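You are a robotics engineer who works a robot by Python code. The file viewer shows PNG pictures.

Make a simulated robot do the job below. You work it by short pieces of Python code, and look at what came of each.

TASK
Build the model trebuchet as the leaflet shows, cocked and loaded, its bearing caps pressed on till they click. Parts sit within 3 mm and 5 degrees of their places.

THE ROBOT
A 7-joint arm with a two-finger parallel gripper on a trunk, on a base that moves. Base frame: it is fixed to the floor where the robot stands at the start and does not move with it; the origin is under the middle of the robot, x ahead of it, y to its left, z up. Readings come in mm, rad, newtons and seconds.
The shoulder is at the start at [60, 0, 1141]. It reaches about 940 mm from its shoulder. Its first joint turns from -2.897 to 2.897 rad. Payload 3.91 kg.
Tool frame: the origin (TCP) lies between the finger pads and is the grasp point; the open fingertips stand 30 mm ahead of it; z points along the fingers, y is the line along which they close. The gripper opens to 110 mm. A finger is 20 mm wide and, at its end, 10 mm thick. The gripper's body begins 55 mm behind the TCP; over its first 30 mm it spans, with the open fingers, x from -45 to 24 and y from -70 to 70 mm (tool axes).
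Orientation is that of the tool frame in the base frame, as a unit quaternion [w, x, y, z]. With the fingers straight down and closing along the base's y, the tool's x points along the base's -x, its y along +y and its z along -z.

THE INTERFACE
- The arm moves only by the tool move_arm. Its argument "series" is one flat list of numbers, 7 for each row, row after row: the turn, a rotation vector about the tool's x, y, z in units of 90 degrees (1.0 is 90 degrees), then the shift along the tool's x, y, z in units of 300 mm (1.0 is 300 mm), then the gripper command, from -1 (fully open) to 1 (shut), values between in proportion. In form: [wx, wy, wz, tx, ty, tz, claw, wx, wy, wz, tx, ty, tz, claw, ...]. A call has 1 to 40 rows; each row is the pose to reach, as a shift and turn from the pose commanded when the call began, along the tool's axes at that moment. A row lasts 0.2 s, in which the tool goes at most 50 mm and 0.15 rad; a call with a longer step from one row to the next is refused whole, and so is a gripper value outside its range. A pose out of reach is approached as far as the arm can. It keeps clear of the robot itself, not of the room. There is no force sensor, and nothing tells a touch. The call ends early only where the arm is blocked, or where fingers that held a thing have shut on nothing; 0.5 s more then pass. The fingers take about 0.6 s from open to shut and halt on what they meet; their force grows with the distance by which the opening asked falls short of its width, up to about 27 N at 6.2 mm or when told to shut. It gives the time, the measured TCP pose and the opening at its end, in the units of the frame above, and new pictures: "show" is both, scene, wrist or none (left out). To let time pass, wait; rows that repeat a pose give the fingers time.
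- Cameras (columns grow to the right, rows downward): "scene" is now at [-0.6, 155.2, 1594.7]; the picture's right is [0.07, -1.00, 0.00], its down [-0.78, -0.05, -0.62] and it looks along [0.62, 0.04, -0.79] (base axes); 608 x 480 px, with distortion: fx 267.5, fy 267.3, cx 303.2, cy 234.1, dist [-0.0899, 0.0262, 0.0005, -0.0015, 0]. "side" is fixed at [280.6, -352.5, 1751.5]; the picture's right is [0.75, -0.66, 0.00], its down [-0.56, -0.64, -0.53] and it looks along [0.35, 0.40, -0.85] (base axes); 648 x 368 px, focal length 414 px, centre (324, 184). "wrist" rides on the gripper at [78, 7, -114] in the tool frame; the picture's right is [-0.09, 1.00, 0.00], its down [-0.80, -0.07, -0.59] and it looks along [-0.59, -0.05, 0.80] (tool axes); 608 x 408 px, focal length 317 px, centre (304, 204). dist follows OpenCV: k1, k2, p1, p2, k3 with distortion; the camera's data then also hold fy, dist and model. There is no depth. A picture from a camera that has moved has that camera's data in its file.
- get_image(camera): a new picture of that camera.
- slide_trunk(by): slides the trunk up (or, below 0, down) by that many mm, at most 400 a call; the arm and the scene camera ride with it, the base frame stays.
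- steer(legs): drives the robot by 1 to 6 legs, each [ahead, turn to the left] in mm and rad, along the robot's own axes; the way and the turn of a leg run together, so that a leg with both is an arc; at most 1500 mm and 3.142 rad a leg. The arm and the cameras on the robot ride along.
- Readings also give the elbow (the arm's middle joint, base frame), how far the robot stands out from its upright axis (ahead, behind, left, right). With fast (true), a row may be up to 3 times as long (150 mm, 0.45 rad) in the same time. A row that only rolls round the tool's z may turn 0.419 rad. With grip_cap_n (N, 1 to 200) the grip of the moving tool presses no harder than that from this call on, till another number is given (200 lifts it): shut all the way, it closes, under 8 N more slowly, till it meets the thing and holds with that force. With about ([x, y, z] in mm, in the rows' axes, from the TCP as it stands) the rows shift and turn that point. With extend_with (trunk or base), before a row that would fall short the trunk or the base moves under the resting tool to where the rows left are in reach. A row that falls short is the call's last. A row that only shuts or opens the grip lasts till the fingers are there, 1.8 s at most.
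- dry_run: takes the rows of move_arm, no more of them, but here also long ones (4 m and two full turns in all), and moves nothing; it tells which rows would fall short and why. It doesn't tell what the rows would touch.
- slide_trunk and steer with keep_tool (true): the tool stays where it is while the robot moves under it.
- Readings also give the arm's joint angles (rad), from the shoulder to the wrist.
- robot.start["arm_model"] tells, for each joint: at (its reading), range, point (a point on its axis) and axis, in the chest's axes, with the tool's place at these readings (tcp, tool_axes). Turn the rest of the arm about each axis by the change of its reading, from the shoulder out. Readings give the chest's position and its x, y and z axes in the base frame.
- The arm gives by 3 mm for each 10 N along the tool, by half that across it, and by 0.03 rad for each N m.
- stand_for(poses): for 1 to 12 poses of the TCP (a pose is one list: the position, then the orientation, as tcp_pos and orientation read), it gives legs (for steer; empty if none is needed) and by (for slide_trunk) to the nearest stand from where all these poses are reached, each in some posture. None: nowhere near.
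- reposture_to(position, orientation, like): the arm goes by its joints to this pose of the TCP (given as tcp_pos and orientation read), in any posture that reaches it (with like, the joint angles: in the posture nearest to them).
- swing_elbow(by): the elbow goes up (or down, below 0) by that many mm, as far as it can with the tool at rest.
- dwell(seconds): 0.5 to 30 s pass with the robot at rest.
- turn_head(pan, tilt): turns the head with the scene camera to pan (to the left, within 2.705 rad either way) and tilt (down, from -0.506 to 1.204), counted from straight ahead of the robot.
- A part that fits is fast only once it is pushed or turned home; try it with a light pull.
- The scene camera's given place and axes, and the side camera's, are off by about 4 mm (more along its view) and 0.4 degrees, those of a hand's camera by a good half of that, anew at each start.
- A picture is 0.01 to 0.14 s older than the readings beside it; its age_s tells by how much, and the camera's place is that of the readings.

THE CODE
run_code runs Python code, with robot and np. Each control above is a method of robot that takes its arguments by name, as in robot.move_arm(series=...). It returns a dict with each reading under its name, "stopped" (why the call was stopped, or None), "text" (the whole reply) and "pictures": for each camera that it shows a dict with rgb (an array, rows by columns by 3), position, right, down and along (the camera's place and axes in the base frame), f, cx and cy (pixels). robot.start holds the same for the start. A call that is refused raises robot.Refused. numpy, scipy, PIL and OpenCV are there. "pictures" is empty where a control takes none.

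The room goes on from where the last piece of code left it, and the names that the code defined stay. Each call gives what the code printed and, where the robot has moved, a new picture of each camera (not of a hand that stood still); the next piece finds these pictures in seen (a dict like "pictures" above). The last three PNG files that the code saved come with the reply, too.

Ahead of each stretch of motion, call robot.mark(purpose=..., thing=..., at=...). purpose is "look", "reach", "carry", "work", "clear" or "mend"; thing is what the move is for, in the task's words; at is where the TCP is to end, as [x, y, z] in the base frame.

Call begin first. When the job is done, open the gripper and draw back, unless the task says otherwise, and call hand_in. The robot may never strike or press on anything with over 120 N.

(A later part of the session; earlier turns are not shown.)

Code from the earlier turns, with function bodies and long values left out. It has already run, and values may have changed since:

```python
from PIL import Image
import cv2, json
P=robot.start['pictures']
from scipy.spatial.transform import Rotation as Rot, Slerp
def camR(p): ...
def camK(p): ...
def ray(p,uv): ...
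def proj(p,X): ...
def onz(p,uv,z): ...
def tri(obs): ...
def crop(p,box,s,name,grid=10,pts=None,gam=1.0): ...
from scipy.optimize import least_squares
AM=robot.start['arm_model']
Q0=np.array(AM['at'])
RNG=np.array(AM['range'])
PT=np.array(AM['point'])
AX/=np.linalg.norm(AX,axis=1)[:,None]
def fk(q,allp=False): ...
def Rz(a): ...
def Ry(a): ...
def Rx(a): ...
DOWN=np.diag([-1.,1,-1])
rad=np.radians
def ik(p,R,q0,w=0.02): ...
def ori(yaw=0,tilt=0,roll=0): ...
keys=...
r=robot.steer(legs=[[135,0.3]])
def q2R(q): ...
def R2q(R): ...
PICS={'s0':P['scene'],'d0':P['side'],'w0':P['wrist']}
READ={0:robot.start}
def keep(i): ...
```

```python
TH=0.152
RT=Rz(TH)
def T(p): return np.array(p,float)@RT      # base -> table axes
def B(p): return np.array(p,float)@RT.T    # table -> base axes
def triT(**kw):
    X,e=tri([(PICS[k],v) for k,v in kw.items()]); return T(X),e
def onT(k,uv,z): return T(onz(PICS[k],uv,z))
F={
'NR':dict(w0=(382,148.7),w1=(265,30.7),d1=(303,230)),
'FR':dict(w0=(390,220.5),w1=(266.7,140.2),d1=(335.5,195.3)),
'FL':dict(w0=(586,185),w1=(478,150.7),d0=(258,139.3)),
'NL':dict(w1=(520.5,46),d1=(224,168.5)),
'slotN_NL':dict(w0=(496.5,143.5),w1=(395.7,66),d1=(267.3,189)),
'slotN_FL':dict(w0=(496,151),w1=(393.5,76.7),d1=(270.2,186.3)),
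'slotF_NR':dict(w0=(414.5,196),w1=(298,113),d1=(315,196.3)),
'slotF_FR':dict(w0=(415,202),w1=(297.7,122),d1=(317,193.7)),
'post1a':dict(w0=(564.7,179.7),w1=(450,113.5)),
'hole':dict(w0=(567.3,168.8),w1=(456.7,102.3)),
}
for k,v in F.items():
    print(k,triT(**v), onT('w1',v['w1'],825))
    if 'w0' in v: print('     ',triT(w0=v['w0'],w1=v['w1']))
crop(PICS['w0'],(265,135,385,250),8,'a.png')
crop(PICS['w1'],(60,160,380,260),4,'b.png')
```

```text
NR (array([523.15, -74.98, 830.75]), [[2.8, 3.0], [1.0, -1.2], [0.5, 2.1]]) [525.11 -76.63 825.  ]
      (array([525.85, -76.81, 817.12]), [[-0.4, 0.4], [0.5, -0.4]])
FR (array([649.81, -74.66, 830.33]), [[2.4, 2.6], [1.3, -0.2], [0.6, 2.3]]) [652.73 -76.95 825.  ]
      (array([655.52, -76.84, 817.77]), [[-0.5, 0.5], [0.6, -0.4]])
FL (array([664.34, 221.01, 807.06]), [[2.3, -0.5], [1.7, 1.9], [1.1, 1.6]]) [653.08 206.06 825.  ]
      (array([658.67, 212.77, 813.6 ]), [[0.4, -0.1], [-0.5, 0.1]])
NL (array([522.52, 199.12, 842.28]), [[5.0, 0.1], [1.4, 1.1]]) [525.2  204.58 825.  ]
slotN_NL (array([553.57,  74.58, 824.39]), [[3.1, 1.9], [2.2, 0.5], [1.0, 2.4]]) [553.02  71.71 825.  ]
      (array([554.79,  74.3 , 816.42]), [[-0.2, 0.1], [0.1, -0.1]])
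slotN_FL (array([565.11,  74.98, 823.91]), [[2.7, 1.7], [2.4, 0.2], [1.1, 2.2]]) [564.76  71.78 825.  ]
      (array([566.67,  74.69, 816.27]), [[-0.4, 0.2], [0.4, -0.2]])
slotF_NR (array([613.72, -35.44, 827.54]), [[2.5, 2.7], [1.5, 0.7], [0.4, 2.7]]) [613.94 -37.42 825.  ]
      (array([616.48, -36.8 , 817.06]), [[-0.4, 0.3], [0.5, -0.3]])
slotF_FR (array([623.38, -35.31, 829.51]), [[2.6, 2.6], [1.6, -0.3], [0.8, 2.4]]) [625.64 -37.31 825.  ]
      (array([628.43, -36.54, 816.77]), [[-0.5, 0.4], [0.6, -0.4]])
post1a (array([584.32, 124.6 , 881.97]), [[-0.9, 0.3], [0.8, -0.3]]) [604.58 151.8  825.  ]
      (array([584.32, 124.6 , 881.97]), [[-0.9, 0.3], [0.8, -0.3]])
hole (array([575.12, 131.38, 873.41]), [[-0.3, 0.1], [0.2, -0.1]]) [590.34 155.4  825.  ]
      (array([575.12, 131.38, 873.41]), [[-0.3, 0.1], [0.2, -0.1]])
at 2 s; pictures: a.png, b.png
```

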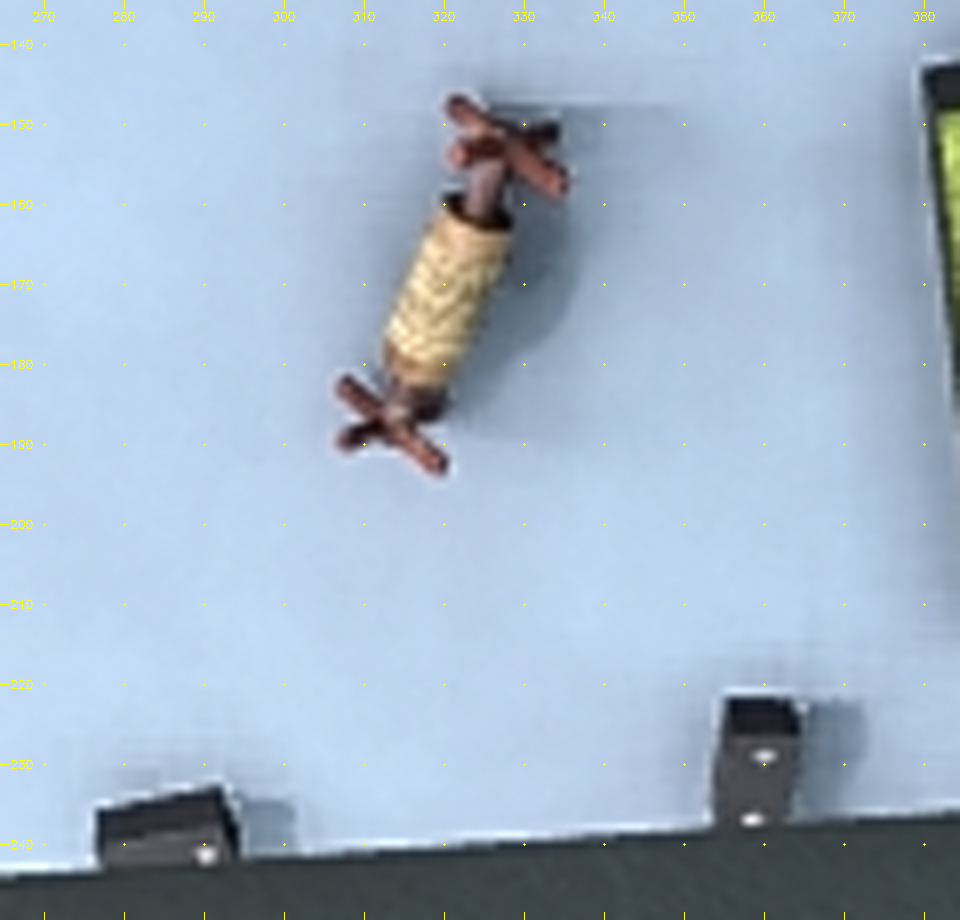

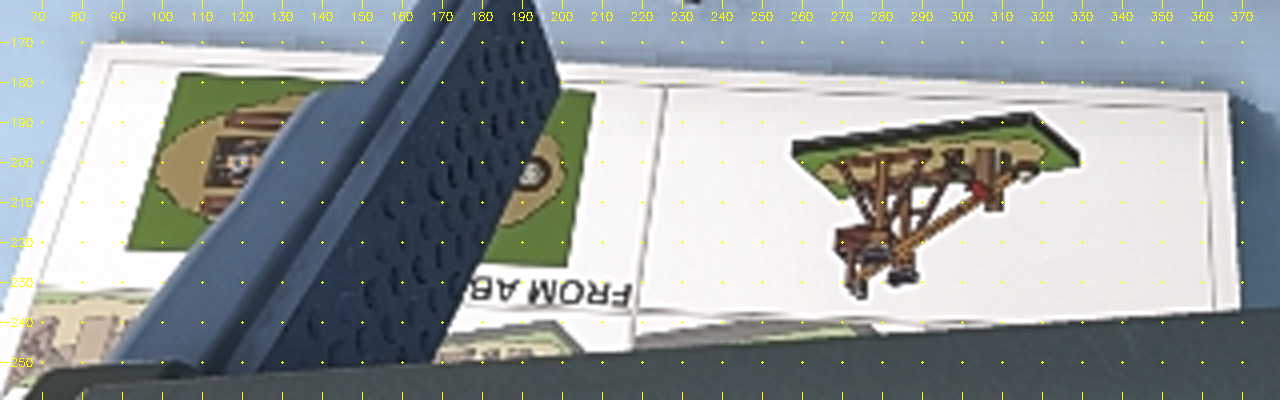

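```python
CAMp=np.array([77.6,6.5,-114.4]); CAMR=Rot.from_matrix(np.array([[-0.0885,-0.8021,-0.5906],[0.996,-0.0712,-0.053],[0.0005,-0.593,0.8052]])).as_matrix()
def meas(r): return T(r['tcp_pos']), RT.T@q2R(r['orientation'])
CMD={'p':meas(r)[0],'R':meas(r)[1],'g':110.0}
def g2c(w): return float(np.clip(1-2*w/110,-1,1))
def plan(wps,vmax=44,wmax=0.135,acc=16,start=None):
    """wps: dicts p,R,g (opening mm), r (blend radius at that point), v (mm/row on the way to it); table axes"""
    st=start or CMD
    ps=[st['p']];Rs=[st['R']];gs=[st['g']];rs=[0];vs=[vmax]
    for w in wps:
        ps.append(np.array(w.get('p',ps[-1]),float));Rs.append(w.get('R',Rs[-1]));gs.append(w.get('g',gs[-1]));rs.append(w.get('r',0));vs.append(w.get('v',vmax))
    n=len(ps)-1
    rv=[Rot.from_matrix(Rs[i].T@Rs[i+1]).as_rotvec() for i in range(n)]
    K=vmax/wmax
    L=[max(np.linalg.norm(ps[i+1]-ps[i]),K*np.linalg.norm(rv[i]),1e-3) for i in range(n)]
    def at(i,f): return ps[i]+(ps[i+1]-ps[i])*f, Rs[i]@Rot.from_rotvec(rv[i]*f).as_matrix(), gs[i]+(gs[i+1]-gs[i])*f
    def mix(a,b,f): return a[0]+(b[0]-a[0])*f, a[1]@Rot.from_rotvec(Rot.from_matrix(a[1].T@b[1]).as_rotvec()*f).as_matrix(), a[2]+(b[2]-a[2])*f
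    rs=[(x if isinstance(x,tuple) else (x,x)) for x in rs]; rs[-1]=(0,0)
    Sx=[];V=[]
    fa=[min(rs[i][1]/L[i],0.5 if rs[i+1][0]>0 else 0.9) for i in range(n)]
    fb=[min(rs[i+1][0]/L[i],0.5 if rs[i][1]>0 else 0.9) for i in range(n)]
    for i in range(n):
        for f in np.linspace(fa[i],1-fb[i],60): Sx.append(at(i,f));V.append(vs[i+1])
        if i<n-1 and fb[i]>0:
            a=at(i,1-fb[i]);c=at(i,1);b=at(i+1,fa[i+1])
            for f in np.linspace(0,1,40)[1:-1]: Sx.append(mix(mix(a,c,f),mix(c,b,f),f));V.append(vs[i+1]*(1-f)+vs[i+2]*f)
    ds=np.array([max(np.linalg.norm(Sx[i+1][0]-Sx[i][0]),K*Rot.from_matrix(Sx[i][1].T@Sx[i+1][1]).magnitude(),1e-6) for i in range(len(Sx)-1)])
    V=np.array(V,float);V[0]=min(V[0],4);V[-1]=min(V[-1],3)
    for i in range(len(ds)): V[i+1]=min(V[i+1],np.sqrt(V[i]**2+2*acc*ds[i]))
    for i in range(len(ds))[::-1]: V[i]=min(V[i],np.sqrt(V[i+1]**2+2*acc*ds[i]))
    t=np.r_[0,np.cumsum(ds/((V[1:]+V[:-1])/2))]
    N=max(1,int(np.ceil(t[-1])));out=[]
    for k in range(1,N+1):
        tk=t[-1]*k/N;i=min(np.searchsorted(t,tk)-1,len(ds)-1);i=max(i,0)
        out.append(mix(Sx[i],Sx[i+1],min(1,(tk-t[i])/(t[i+1]-t[i]))))
    return out
def rows(poses):
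    s=[]
    for p,R,g in poses:
        s+=list(Rot.from_matrix(CMD['R'].T@R).as_rotvec()/(np.pi/2))+list(CMD['R'].T@(p-CMD['p'])/300)+[g2c(g)]
    return [float(x) for x in s]
LOG=[]
def report(r):
    p,R=meas(r)
    print('t',r['time_s'],'stop',r['stopped'],'| p',p,'err',p-CMD['p'],'rot err deg',np.degrees(Rot.from_matrix(R@CMD['R'].T).as_rotvec()),'| w',r['gripper_width'],'q',np.array(r['joint angles']),'chest z',r['chest position'][2])
def run(poses,**kw):
    global r
    assert len(poses)<=40,len(poses)
    r=robot.move_arm(series=rows(poses),**kw)
    CMD.update(p=poses[-1][0].copy(),R=poses[-1][1].copy(),g=poses[-1][2])
    LOG.append((dict(CMD),r)); report(r)
    if r['stopped']: print(r['text']); raise RuntimeError('stopped')
    return r
def go(*wps,**kw):
    pk={k:kw.pop(k) for k in ('vmax','wmax','acc') if k in kw}
    return run(plan(list(wps),**pk),**kw)
def grip(g,**kw): return run([(CMD['p'],CMD['R'],g)],**kw)
def dry(*wps,**kw):
    ps=plan(list(wps),**kw); print(len(ps),'rows'); 
    if len(ps)>40: ps=ps[1::2]+[ps[-1]]
    print(robot.dry_run(series=rows(ps))['text'])
def vcam(p,R):
    Rb=RT@R; C=Rb@CAMR
    return dict(position=B(p)+Rb@CAMp,right=C[:,0],down=C[:,1],along=C[:,2],f=317.4,cx=304.,cy=204.)
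BL=np.array([722,76,808.]);EU=np.array([151,0,254.]);EV=np.array([0,-417,0.])
def simleaf(p,R,name):
    im=PICS['w1']['rgb'].astype(np.uint8).copy();c=vcam(p,R)
    for h in (0,.33,.6,.88):
        a=proj(c,B([BL+EU*h,BL+EU*h+EV])).astype(int);cv2.line(im,tuple(map(int,a[0])),tuple(map(int,a[1])),(255,0,0),1)
    for s in (0.02,.26,.5,.74,.98):
        a=proj(c,B([BL+EU*.33+EV*s,BL+EU*.88+EV*s])).astype(int);cv2.line(im,tuple(map(int,a[0])),tuple(map(int,a[1])),(255,0,0),1)
    return im
ims=[simleaf(np.array(p),R,'') for p,R in [((720,-135,1075),ori(4,30)),((690,-135,1050),ori(4,38)),((660,-135,1040),ori(4,42)),((700,-135,1090),ori(4,33))]]
Image.fromarray(np.vstack([np.hstack(ims[:2]),np.hstack(ims[2:])])).save('a.png')
dry(dict(p=(690,-135,1050),R=ori(4,38)))
```

```text
8 rows
every row is in reach
at 2 s; pictures: scene, wrist, side, a.png
```

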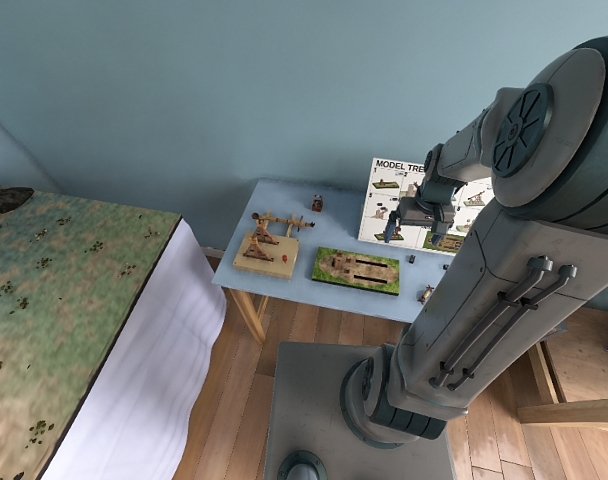

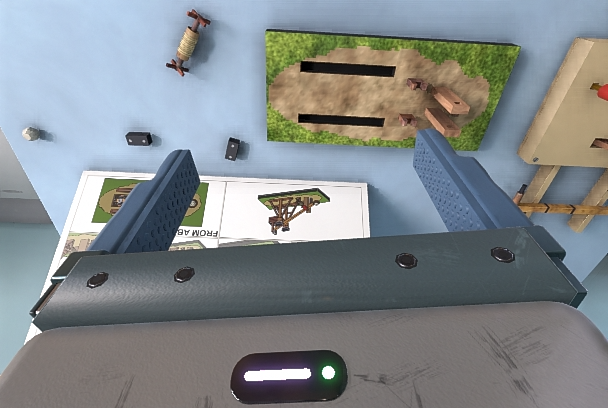

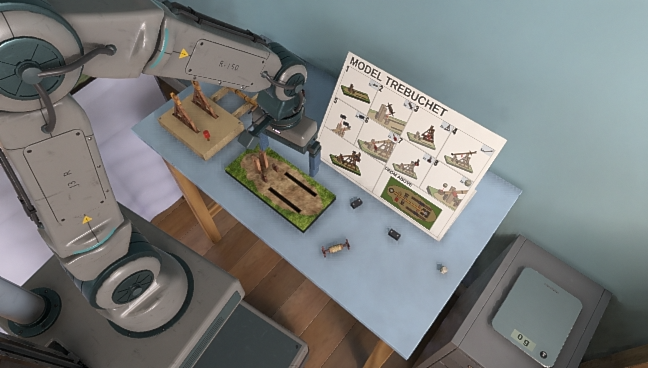

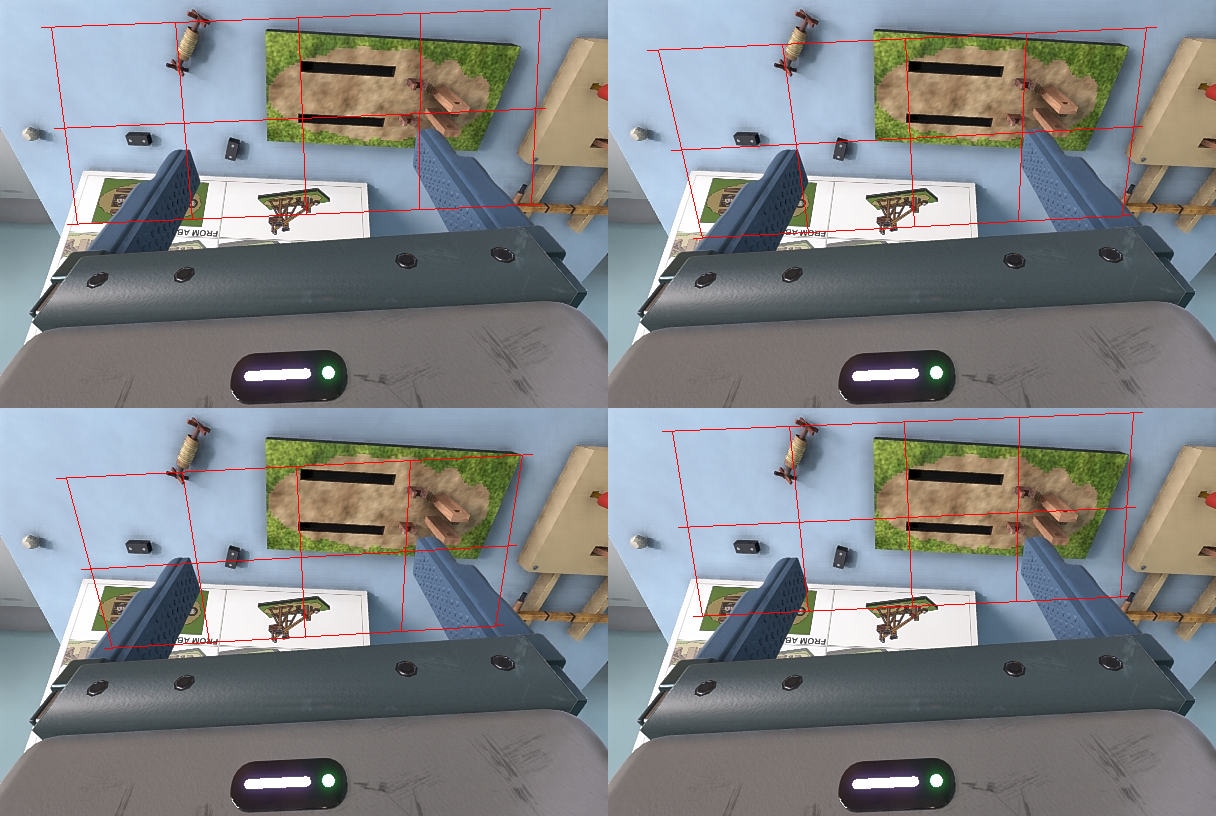

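```python
def mark(purpose,thing,p): robot.mark(purpose=purpose,thing=thing,at=[round(float(x),1) for x in B(p)])
p=(725,-140,1066)
mark('look','the leaflet',p)
go(dict(p=p,R=ori(5,33)))
```

```text
t 3.7 stop None | p [ 723.5  -141.58 1066.2 ] err [-1.5  -1.58  0.2 ] rot err deg [0.11 0.36 0.1 ] | w 110.2 q [ 0.71  0.42  0.24  2.    0.6   0.26 -1.  ] chest z 1140.5
at 4 s; pictures: scene, wrist, side
```

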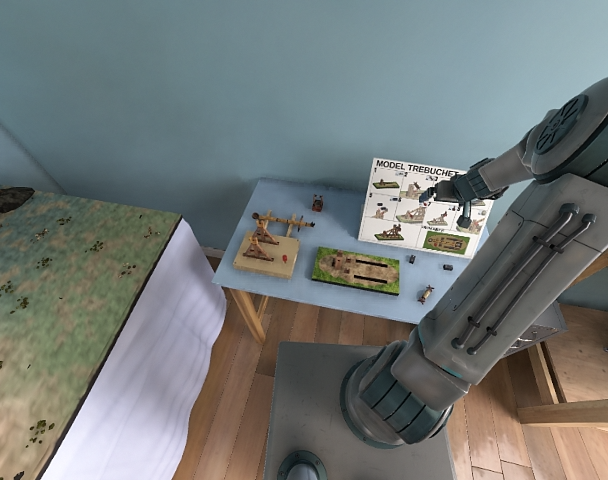

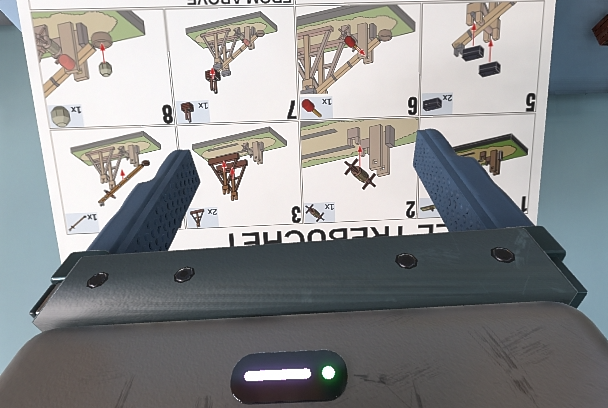

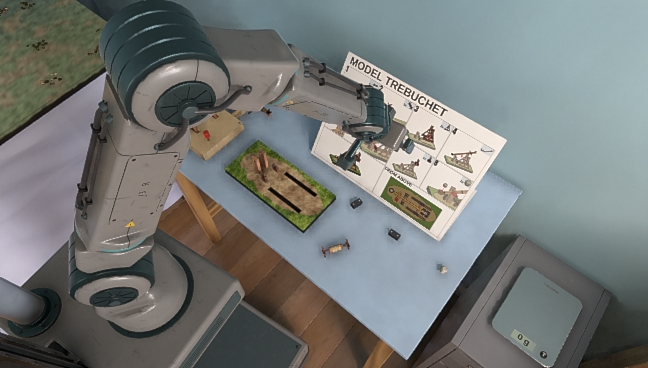

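```python
keep(2)
im=PICS['w2']['rgb'][::-1,::-1]
crop(im,(50,280,315,408),6,'a.png',grid=0)
crop(im,(310,280,585,408),6,'b.png',grid=0)
crop(im,(185,170,565,295),4,'c.png',grid=0)
```

```text
at 4 s; pictures: a.png, b.png, c.png
```

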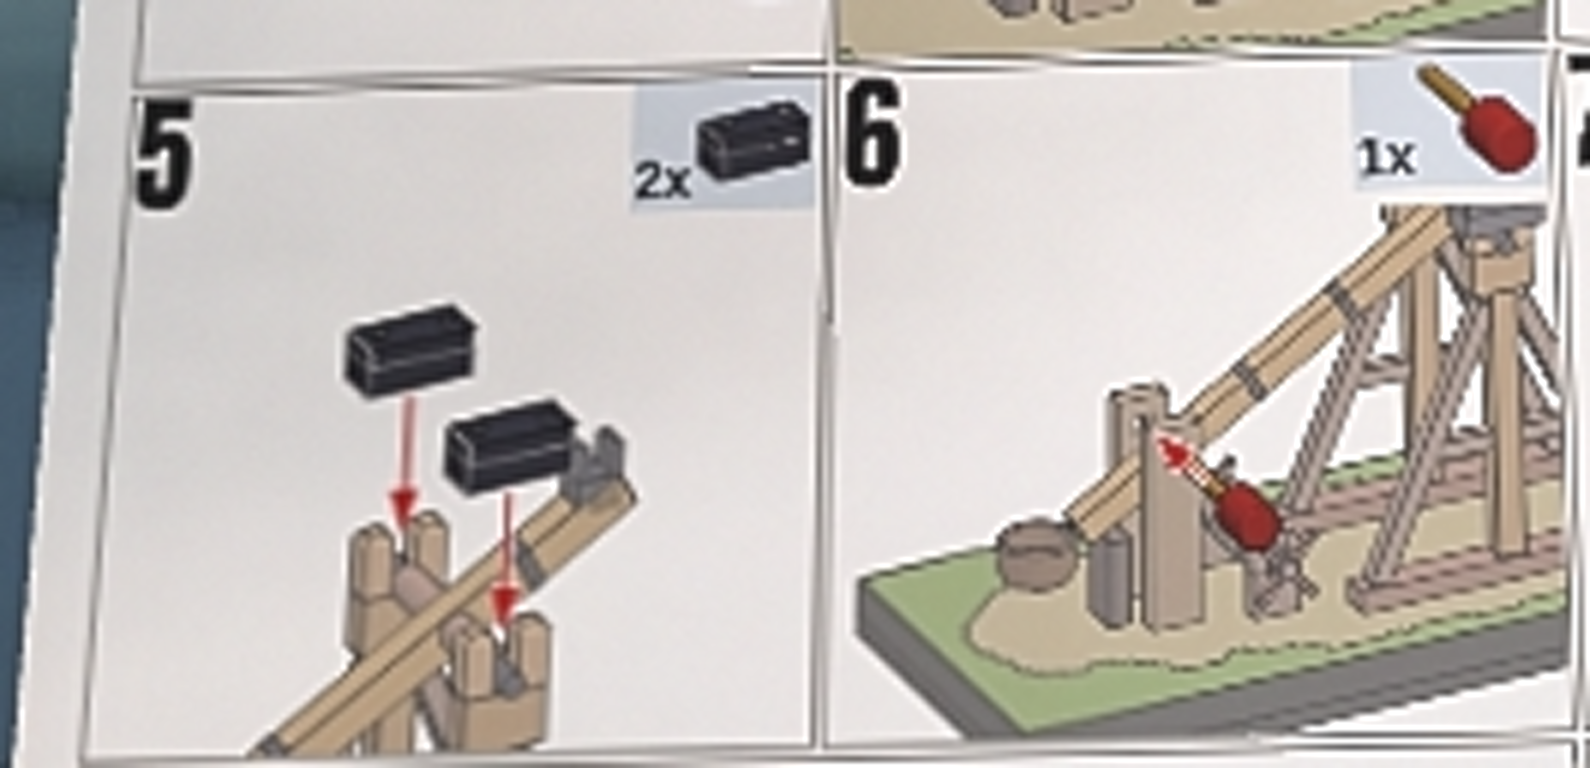

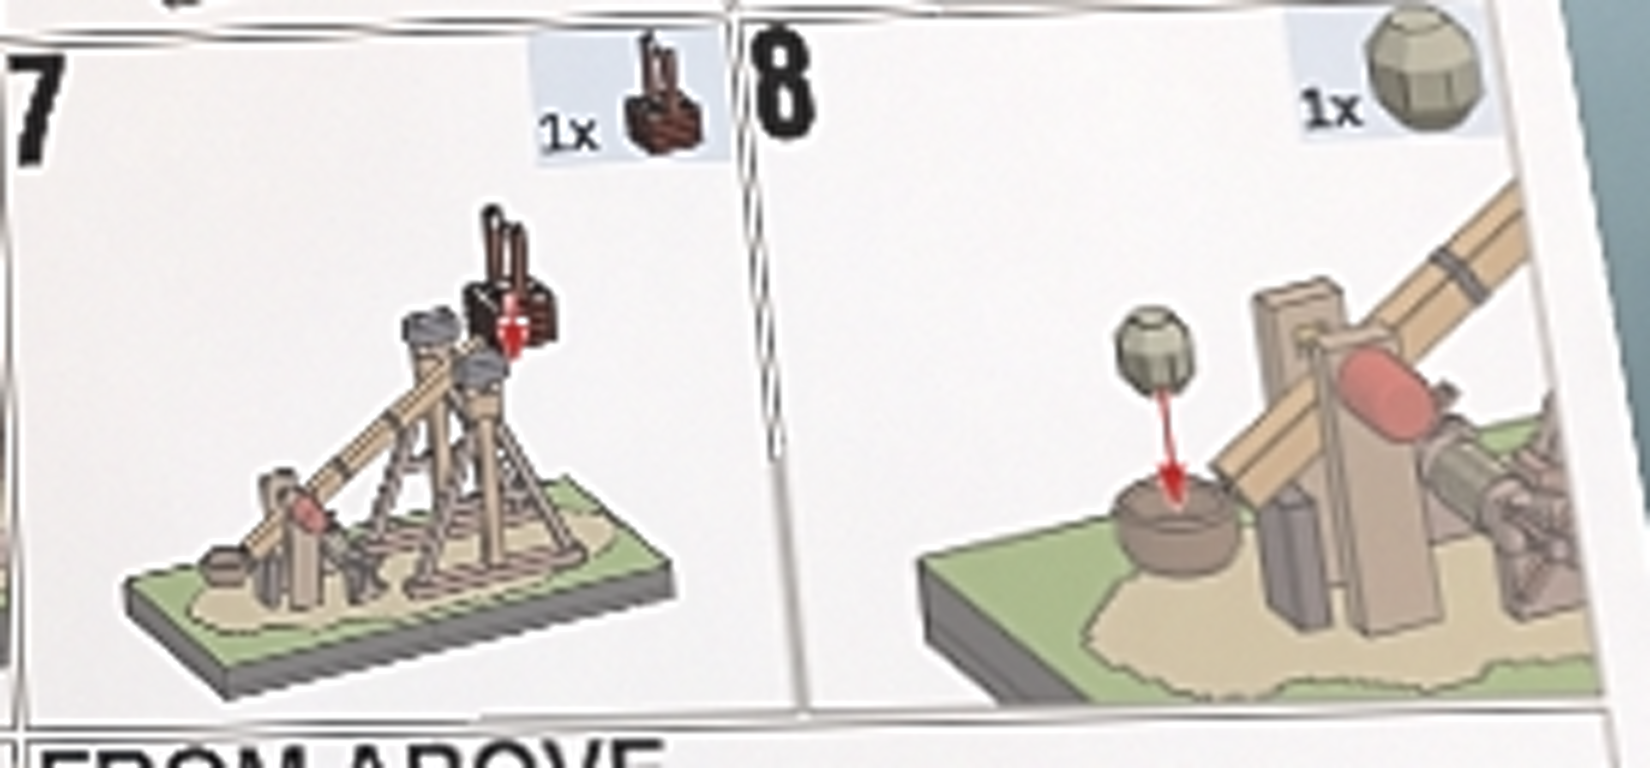

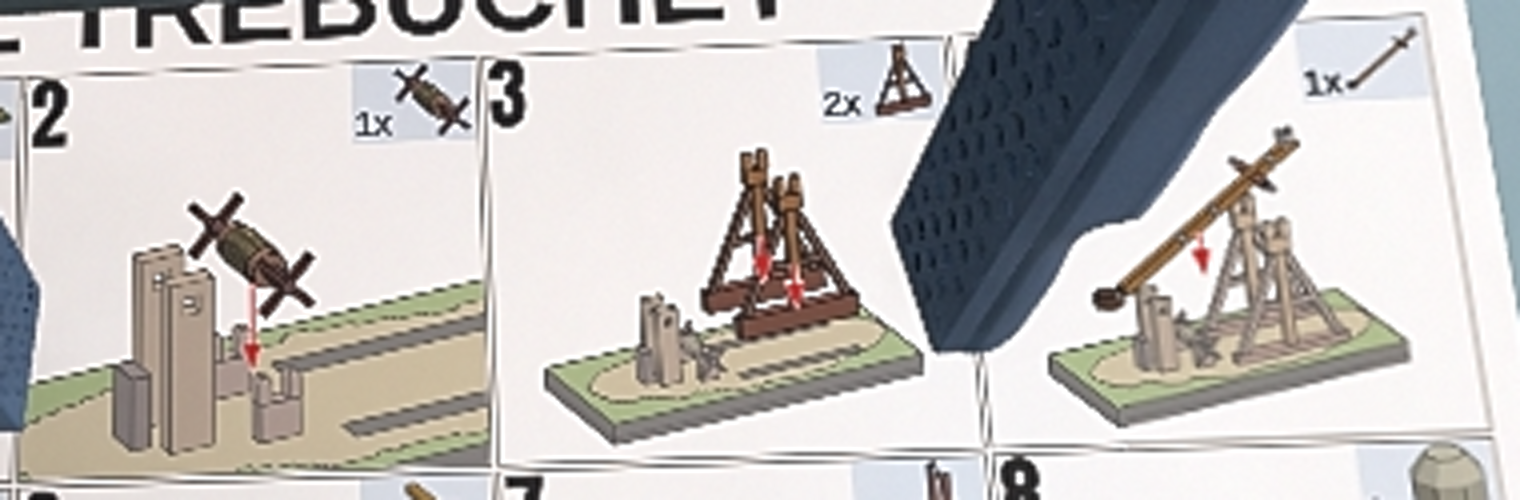

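```python
crop(PICS['w2'],(400,115,600,260),6,'a.png',gam=0.6)
crop(PICS['w2'],(30,135,220,285),6,'b.png',gam=0.6)
crop(PICS['w1'],(390,70,480,145),12,'c.png',grid=5)
print(triT(w0=(328,152.3),w1=(198,17)),triT(w0=(313.3,187.5),w1=(177.3,66.7)))
print(triT(w0=(360,228.8),w1=(232.3,145.4)),triT(w0=(358.4,236.8),w1=(229.8,156.5)),triT(w0=(290.2,241.2),w1=(143.3,140.7)))
```

```text
(array([ 517.15, -149.71,  810.99]), [[-0.5, 0.6], [0.8, -0.5]]) (array([ 570.51, -182.51,  809.17]), [[-0.3, 0.4], [0.5, -0.3]])
(array([ 670.4 , -125.49,  808.  ]), [[-0.4, 0.5], [0.6, -0.4]]) (array([ 688.2 , -130.57,  807.41]), [[-0.4, 0.5], [0.6, -0.4]]) (array([ 668.69, -245.65,  809.71]), [[-0.4, 0.6], [0.8, -0.6]])
at 4 s; pictures: a.png, b.png, c.png
```

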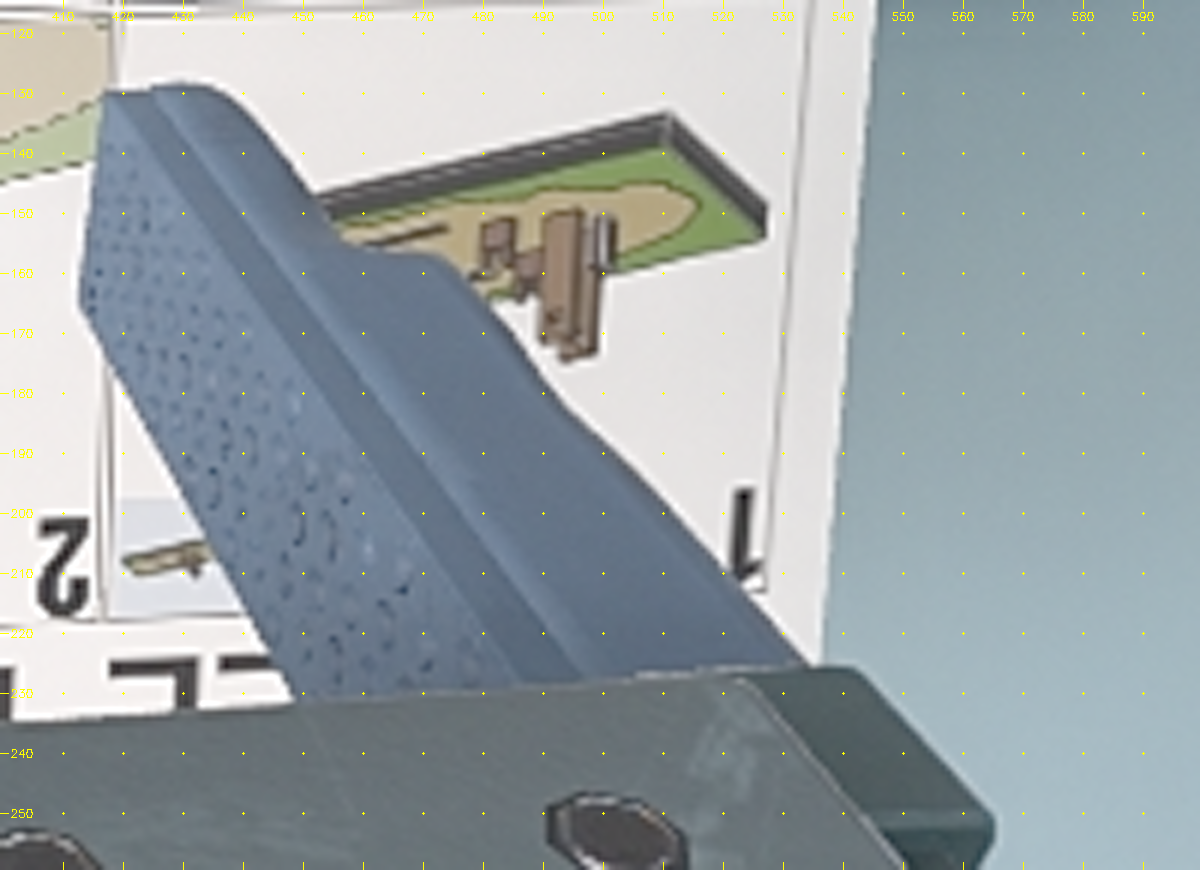

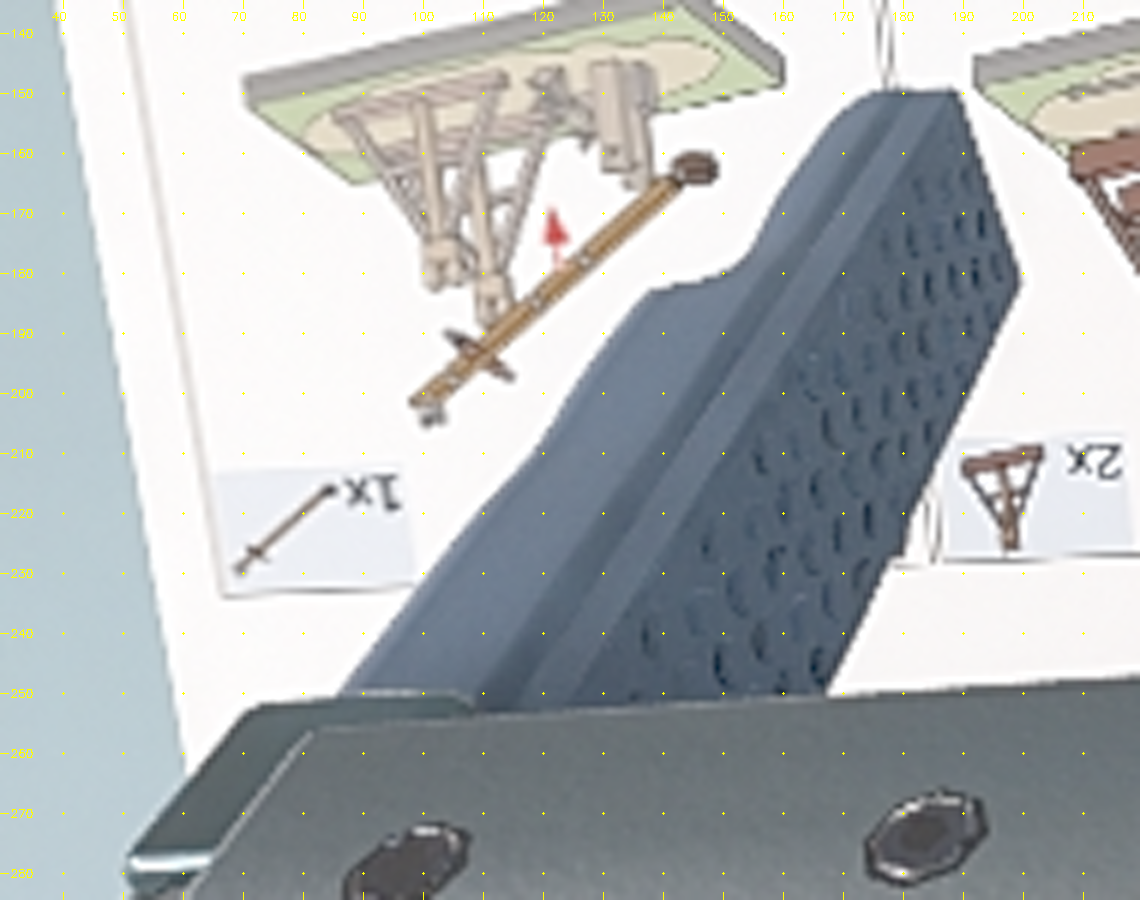

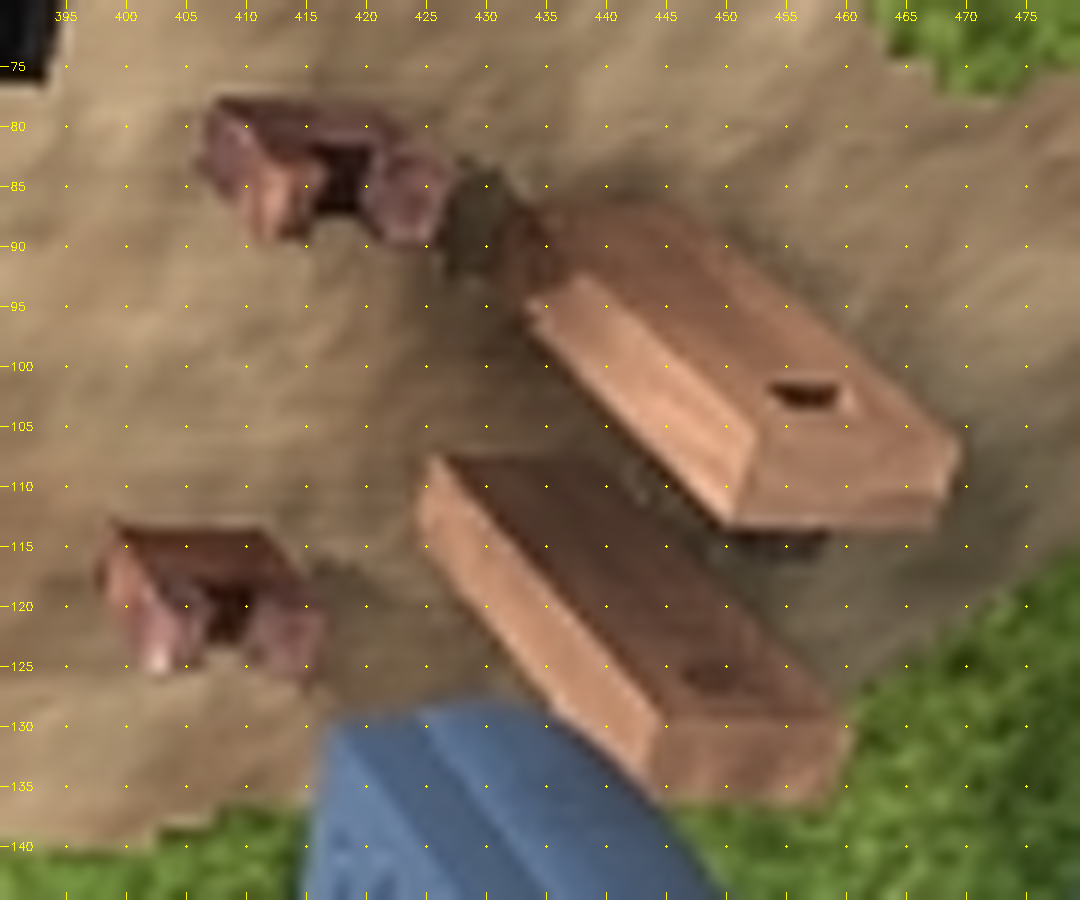

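```python
def tcam(dp=np.zeros(3),dr=np.zeros(3)):
    C=Rot.from_rotvec(dr).as_matrix()@CAMR
    return dict(position=CAMp+dp,right=C[:,0],down=C[:,1],along=C[:,2],f=317.4,cx=304.,cy=204.)
FP=np.array([[10,55.1,30],[-10,55.1,30],[10,-55.1,30],[-10,-55.1,30]]);FU=np.array([[417,129.7],[412.5,165],[189,149.6],[199.5,181]]);FE=np.array([[486,228.5],[449,231],[123,252.5],[167.3,250.5]])
print(proj(tcam(),FP)-FU)
def fres(c,hw=10,zt=30):
    Pn=FP*[hw/10,1,zt/30]
    a=proj(c,Pn);b=proj(c,Pn-[0,0,60]);d=(b-a)/np.linalg.norm(b-a,axis=1)[:,None]
    e=FE-a
    return np.r_[(a-FU).ravel(),e[:,0]*d[:,1]-e[:,1]*d[:,0]]
print(fres(tcam()))
s=least_squares(lambda x:np.r_[fres(tcam(x[:3],x[3:6]),10+x[6])/0.5,x[:3]/2,x[3:6]/0.004,x[6]/1],np.zeros(7))
print(s.x[:3],np.degrees(s.x[3:6]),s.x[6],fres(tcam(s.x[:3],s.x[3:6]),10+s.x[6]))
c=tcam(s.x[:3],s.x[3:6])
for uv in [(417,129.7),(424.5,129),(433,128.5),(440,133),(457,155),(472,157),(492,181),(505,194),(534,225),(542,226),(565,252),(523,228)]:
    o,v=ray(c,uv);print(uv,o+v*(10-o[0])/v[0])
```

```text
[[-0.46  2.28]
 [-0.6   2.89]
 [ 4.93  0.6 ]
 [ 5.31  2.64]]
[-0.46  2.28 -0.6   2.89  4.93  0.6   5.31  2.64  1.97  2.37 -7.04 -5.78]
[-2.42  0.88  3.06] [-0.07 -0.16  0.09] -0.5232777804792682 [-0.16  0.23 -0.16 -0.05  0.09 -0.5   0.56  0.61 -0.13  0.02 -0.28  0.71]
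(417, 129.7) [10.   54.86 29.11]
(424.5, 129) [10.   58.35 29.19]
(433, 128.5) [10.   62.19 28.95]
(440, 133) [10.   63.59 23.6 ]
(457, 155) [10.   63.12  2.47]
(472, 157) [10.   67.94 -0.03]
(492, 181) [ 10.    67.47 -17.55]
(505, 194) [ 10.    67.9  -25.57]
(534, 225) [ 10.    68.24 -41.33]
(542, 226) [ 10.    70.09 -41.97]
(565, 252) [ 10.    69.83 -52.36]
(523, 228) [ 10.    64.65 -42.28]
at 4 s; pictures: none, as the robot has not moved
```

```python
mark('reach','the windlass',(543.8,-166,838))
go(dict(p=(543,-165,885),R=ori(-31.6),g=44))
```

```text
t 6.2 stop None | p [ 541.55 -164.39  885.1 ] err [-1.45  0.61  0.1 ] rot err deg [0.12 0.32 0.05] | w 43.1 q [ 0.38  0.68 -0.25  2.23  0.55  0.3  -0.41] chest z 1140.5
at 6 s; pictures: scene, wrist, side
```

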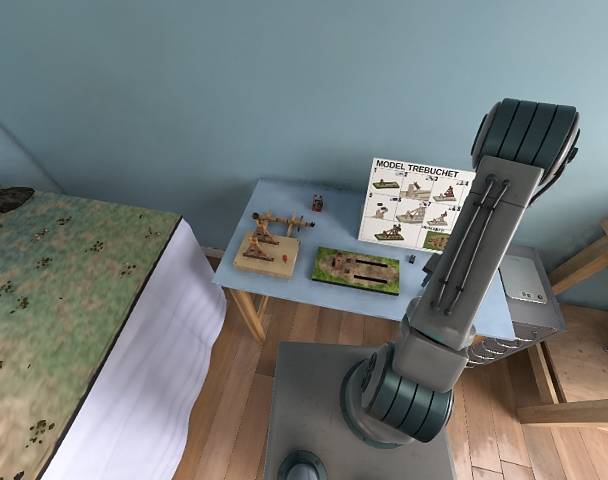

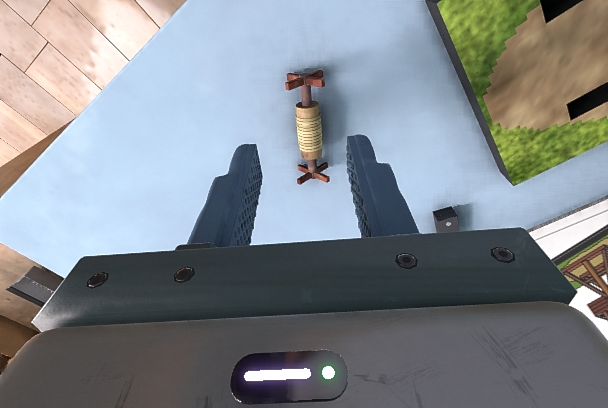

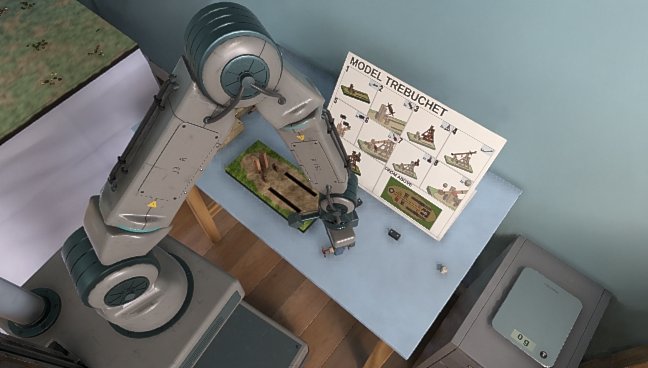

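```python
keep(3)
crop(PICS['w3'],(225,55,385,195),7,'a.png')
crop(PICS['w3'],(410,0,608,240),5,'b.png')
```

```text
at 6 s; pictures: a.png, b.png
```

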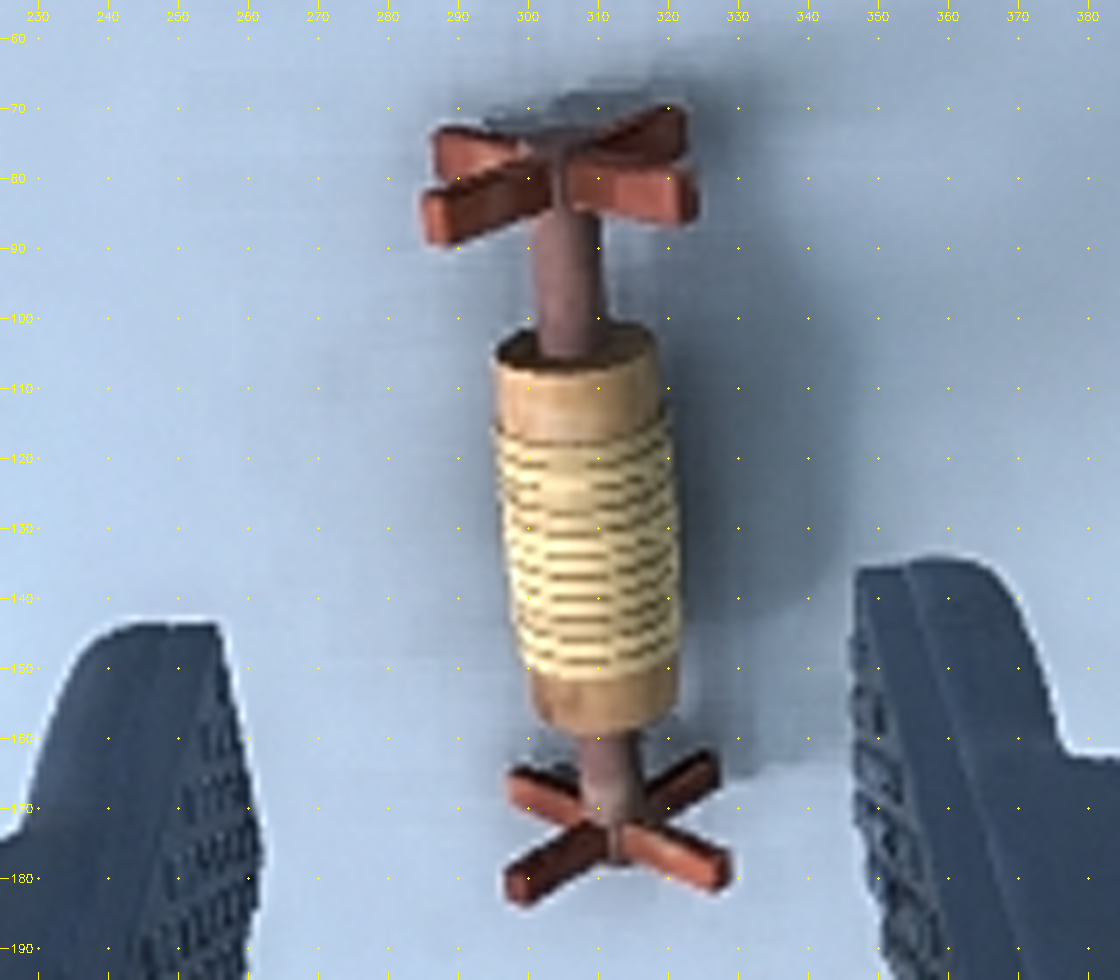

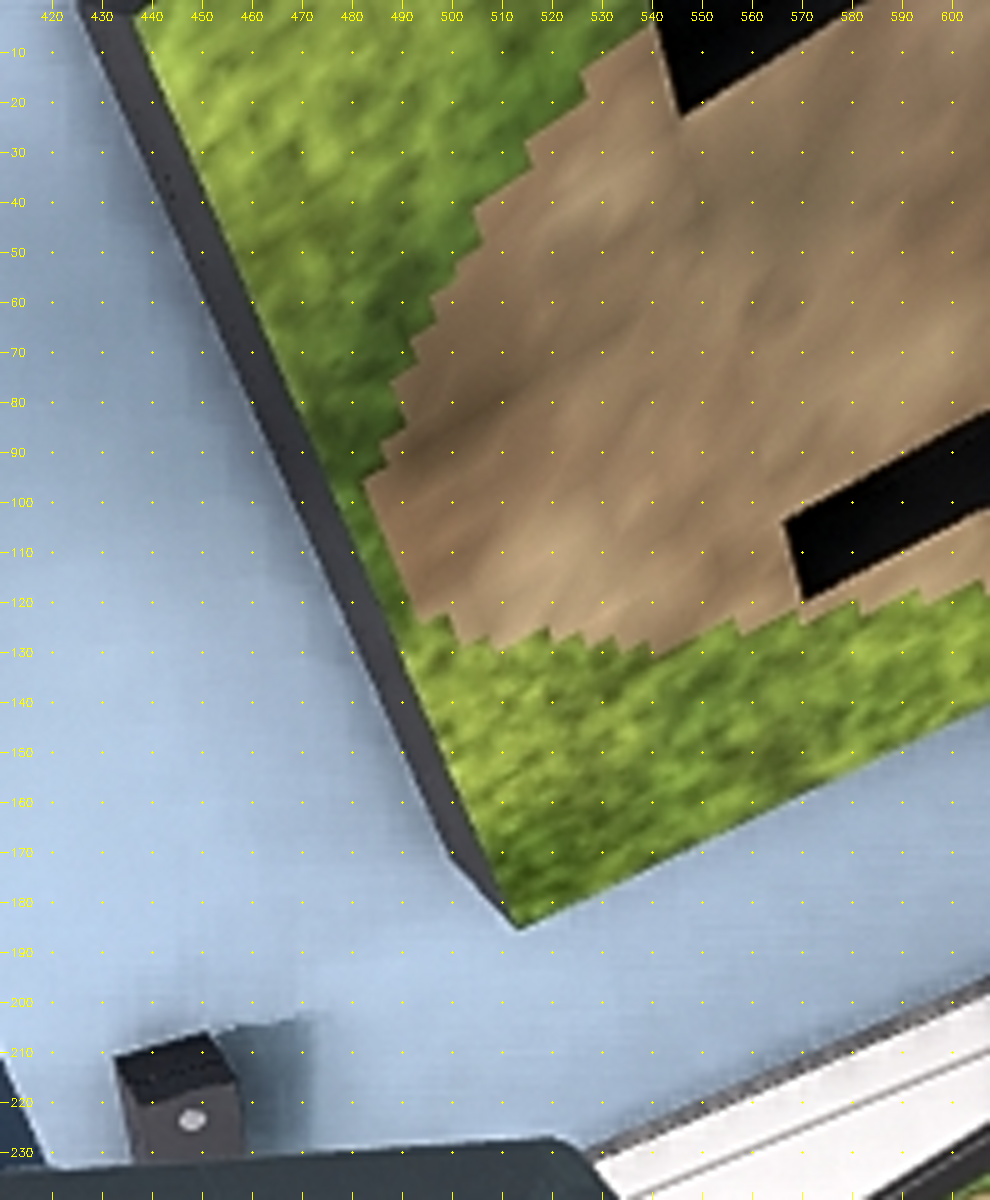

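```python
OBS={
'NR':dict(w0=(382,148.7),w1=(265,30.7),d1=(303,230)),
'FR':dict(w0=(390,220.5),w1=(266.7,140.2),d1=(335.5,195.3),w3=(513.5,185.5)),
'FL':dict(w0=(586,185),w1=(478,150.7),d1=(258,139.3)),
'NL':dict(w1=(520.5,46),d1=(224,168.5)),
'slotN_NL':dict(w0=(496.5,143.5),w1=(395.7,66),d1=(267.3,189)),
'slotN_FL':dict(w0=(496,151),w1=(393.5,76.7),d1=(270.2,186.3)),
'slotN_FR':dict(w1=(299.8,71.3),w3=(545.7,23),d1=(301.2,210.2)),
'slotF_NR':dict(w0=(414.5,196),w1=(298,113),d1=(315,196.3),w3=(566.2,103.8)),
'slotF_FR':dict(w0=(415,202),w1=(297.7,122),d1=(317,193.7),w3=(570.3,119.7)),
'post1a':dict(w0=(564.7,179.7),w1=(450.3,113.3)),
'hole':dict(w0=(567.3,168.8),w1=(456.7,102.3)),
'wiN':dict(w0=(328,152.3),w1=(198,17),w3=(304.4,78.7)),
'wiF':dict(w0=(313.3,187.5),w1=(177.3,66.7),w3=(312.5,172.6)),
'cap1a':dict(w0=(360,228.8),w1=(232.3,145.4),w3=(447.9,223.4)),
'cap1b':dict(w0=(358.4,236.8),w1=(229.8,156.5)),
}
FOBS=[((10,21.55,30),(346.8,135.6)),((10,-21.55,30),(255.7,143.7))]
CAL={'dp':np.zeros(3),'dr':np.zeros(3),'f':317.4}
def toolpose(k):
    """tool pose (base axes) for wrist picture k: mean of the camera's data and the TCP reading"""
    w=PICS[k];R1=camR(w)@CAMR.T;p1=np.array(w['position'])-R1@CAMp
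    rd=READ[int(k[1:])];R2=q2R(rd['orientation']);p2=np.array(rd['tcp_pos'])
    return (p1+p2)/2,Rot.from_matrix([R1,R2]).mean().as_matrix()
def mkcam(p,R,dp,dr,f):
    C=R@Rot.from_rotvec(dr).as_matrix()@CAMR
    return dict(position=p+R@(CAMp+dp),right=C[:,0],down=C[:,1],along=C[:,2],f=f,cx=304.,cy=204.)
def pj(c,X):
    if 'dist' in c: return proj(c,X)
    q=(np.atleast_2d(X)-c['position'])@camR(c);return q[:,:2]/q[:,2:]*c['f']+[c['cx'],c['cy']]
CAMS={};PTS={};TOOL={}
def ba(fing=1.0,sf=0.01,side=1.0,show=True):
    names=[n for n in OBS if len(OBS[n])>1];views=sorted({k for n in names for k in OBS[n]})
    tp={k:toolpose(k) for k in views if k[0]=='w'}
    X0=np.array([tri([(PICS[k],uv) for k,uv in OBS[n].items()])[0] for n in names])
    idx={k:[i for i,n in enumerate(names) if k in OBS[n]] for k in views}
    uvs={k:np.array([OBS[names[i]][k] for i in idx[k]]) for k in views}
    nv=len(views)
    def unpack(x):
        cams={};tools={}
        for j,k in enumerate(views):
            e=x[9+6*j:15+6*j];dR=Rot.from_rotvec(e[3:]).as_matrix()
            if k[0]=='w': tools[k]=(tp[k][0]+e[:3],dR@tp[k][1]);cams[k]=mkcam(*tools[k],x[:3],x[3:6],317.4+x[6])
            else:
                c={a:b for a,b in PICS[k].items() if a!='rgb'};C=dR@camR(c);c.update(position=c['position']+e[:3],right=C[:,0],down=C[:,1],along=C[:,2]);cams[k]=c
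        return cams,x[9+6*nv:].reshape(-1,3)+X0,tools
    def res(x):
        cams,X,_=unpack(x);o=[x[:3]/2.2,x[3:6]/0.004,[x[6]/sf,x[7]/0.7,x[8]/0.7]]
        c=mkcam(np.zeros(3),np.eye(3),x[:3],x[3:6],317.4+x[6])
        o.append(fres(c,10+x[7],30+x[8])/0.6*fing)
        for j,k in enumerate(views):
            e=x[9+6*j:15+6*j]
            o+=[e[:3]/(0.4 if k[0]=='w' else 5),e[3:]/(0.0015 if k[0]=='w' else 0.007)]
            o.append(((pj(cams[k],X[idx[k]])-uvs[k])/(0.5 if k[0]=='w' else 0.7/side)).ravel())
        return np.concatenate(o)
    s=least_squares(res,np.zeros(9+6*nv+3*len(names)),x_scale='jac',loss='soft_l1',f_scale=2)
    cams,X,tools=unpack(s.x);CAMS.update(cams);PTS.update({n:T(x) for n,x in zip(names,X)});TOOL.update(tools)
    CAL.update(dp=s.x[:3],dr=s.x[3:6],f=317.4+s.x[6])
    print('cost',round(s.cost,1),'dp',s.x[:3],'dr',np.degrees(s.x[3:6]),'df,hw,zt',s.x[6:9])
    if show:
        for j,k in enumerate(views): print(' ',k,s.x[9+6*j:12+6*j],np.degrees(s.x[12+6*j:15+6*j]))
        for i,n in enumerate(names): print(' ',n,PTS[n],'max res',max(np.abs(pj(cams[k],X[i])[0]-OBS[n][k]).max() for k in OBS[n]).round(1))
ba(fing=0,show=False);print(PTS['FR'],PTS['wiN'],PTS['wiF'])
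ba(sf=5,show=False);print(PTS['FR'],PTS['wiN'],PTS['wiF'])
ba()
```

```text
cost 7.5 dp [-1.65  0.39  0.13] dr [-0.07 -0.36  0.12] df,hw,zt [ 0.  0. -0.]
[658.19 -76.07 821.64] [ 521.04 -148.42  812.44] [ 574.09 -181.17  811.79]
cost 10.8 dp [-1.98  0.97  2.93] dr [-0.04 -0.32  0.11] df,hw,zt [ 0.71 -0.48 -0.26]
[658.8  -75.8  818.16] [ 521.55 -148.14  809.32] [ 574.59 -180.86  808.63]
cost 10.9 dp [-2.09  0.96  3.23] dr [-0.04 -0.35  0.12] df,hw,zt [ 0.   -0.48 -0.27]
  d1 [ 0.18 -3.8  -0.23] [-0.29 -0.   -0.15]
  w0 [ 0.25 -0.06  0.15] [ 0.01 -0.08 -0.01]
  w1 [-0.06  0.06 -0.02] [-0.01  0.01 -0.01]
  w3 [-0.19  0.02 -0.13] [0.   0.02 0.  ]
  NR [530.21 -75.4  815.98] max res 0.2
  FR [658.83 -75.75 818.27] max res 0.2
  FL [661.15 210.71 816.44] max res 0.6
  NL [531.26 211.11 814.4 ] max res 0.0
  slotN_NL [558.88  74.76 816.68] max res 0.2
  slotN_FL [570.64  75.05 816.72] max res 0.2
  slotN_FR [569.85 -35.67 817.84] max res 0.3
  slotF_NR [620.15 -35.75 817.5 ] max res 0.6
  slotF_FR [631.99 -35.65 817.32] max res 0.3
  post1a [587.22 124.07 883.28] max res 0.5
  hole [578.46 130.94 874.27] max res 0.1
  wiN [ 521.56 -148.17  809.24] max res 0.1
  wiF [ 574.61 -180.9   808.64] max res 0.3
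  cap1a [ 673.23 -123.97  809.48] max res 0.2
  cap1b [ 691.39 -129.26  808.1 ] max res 0.1
at 6 s; pictures: none, as the robot has not moved
```

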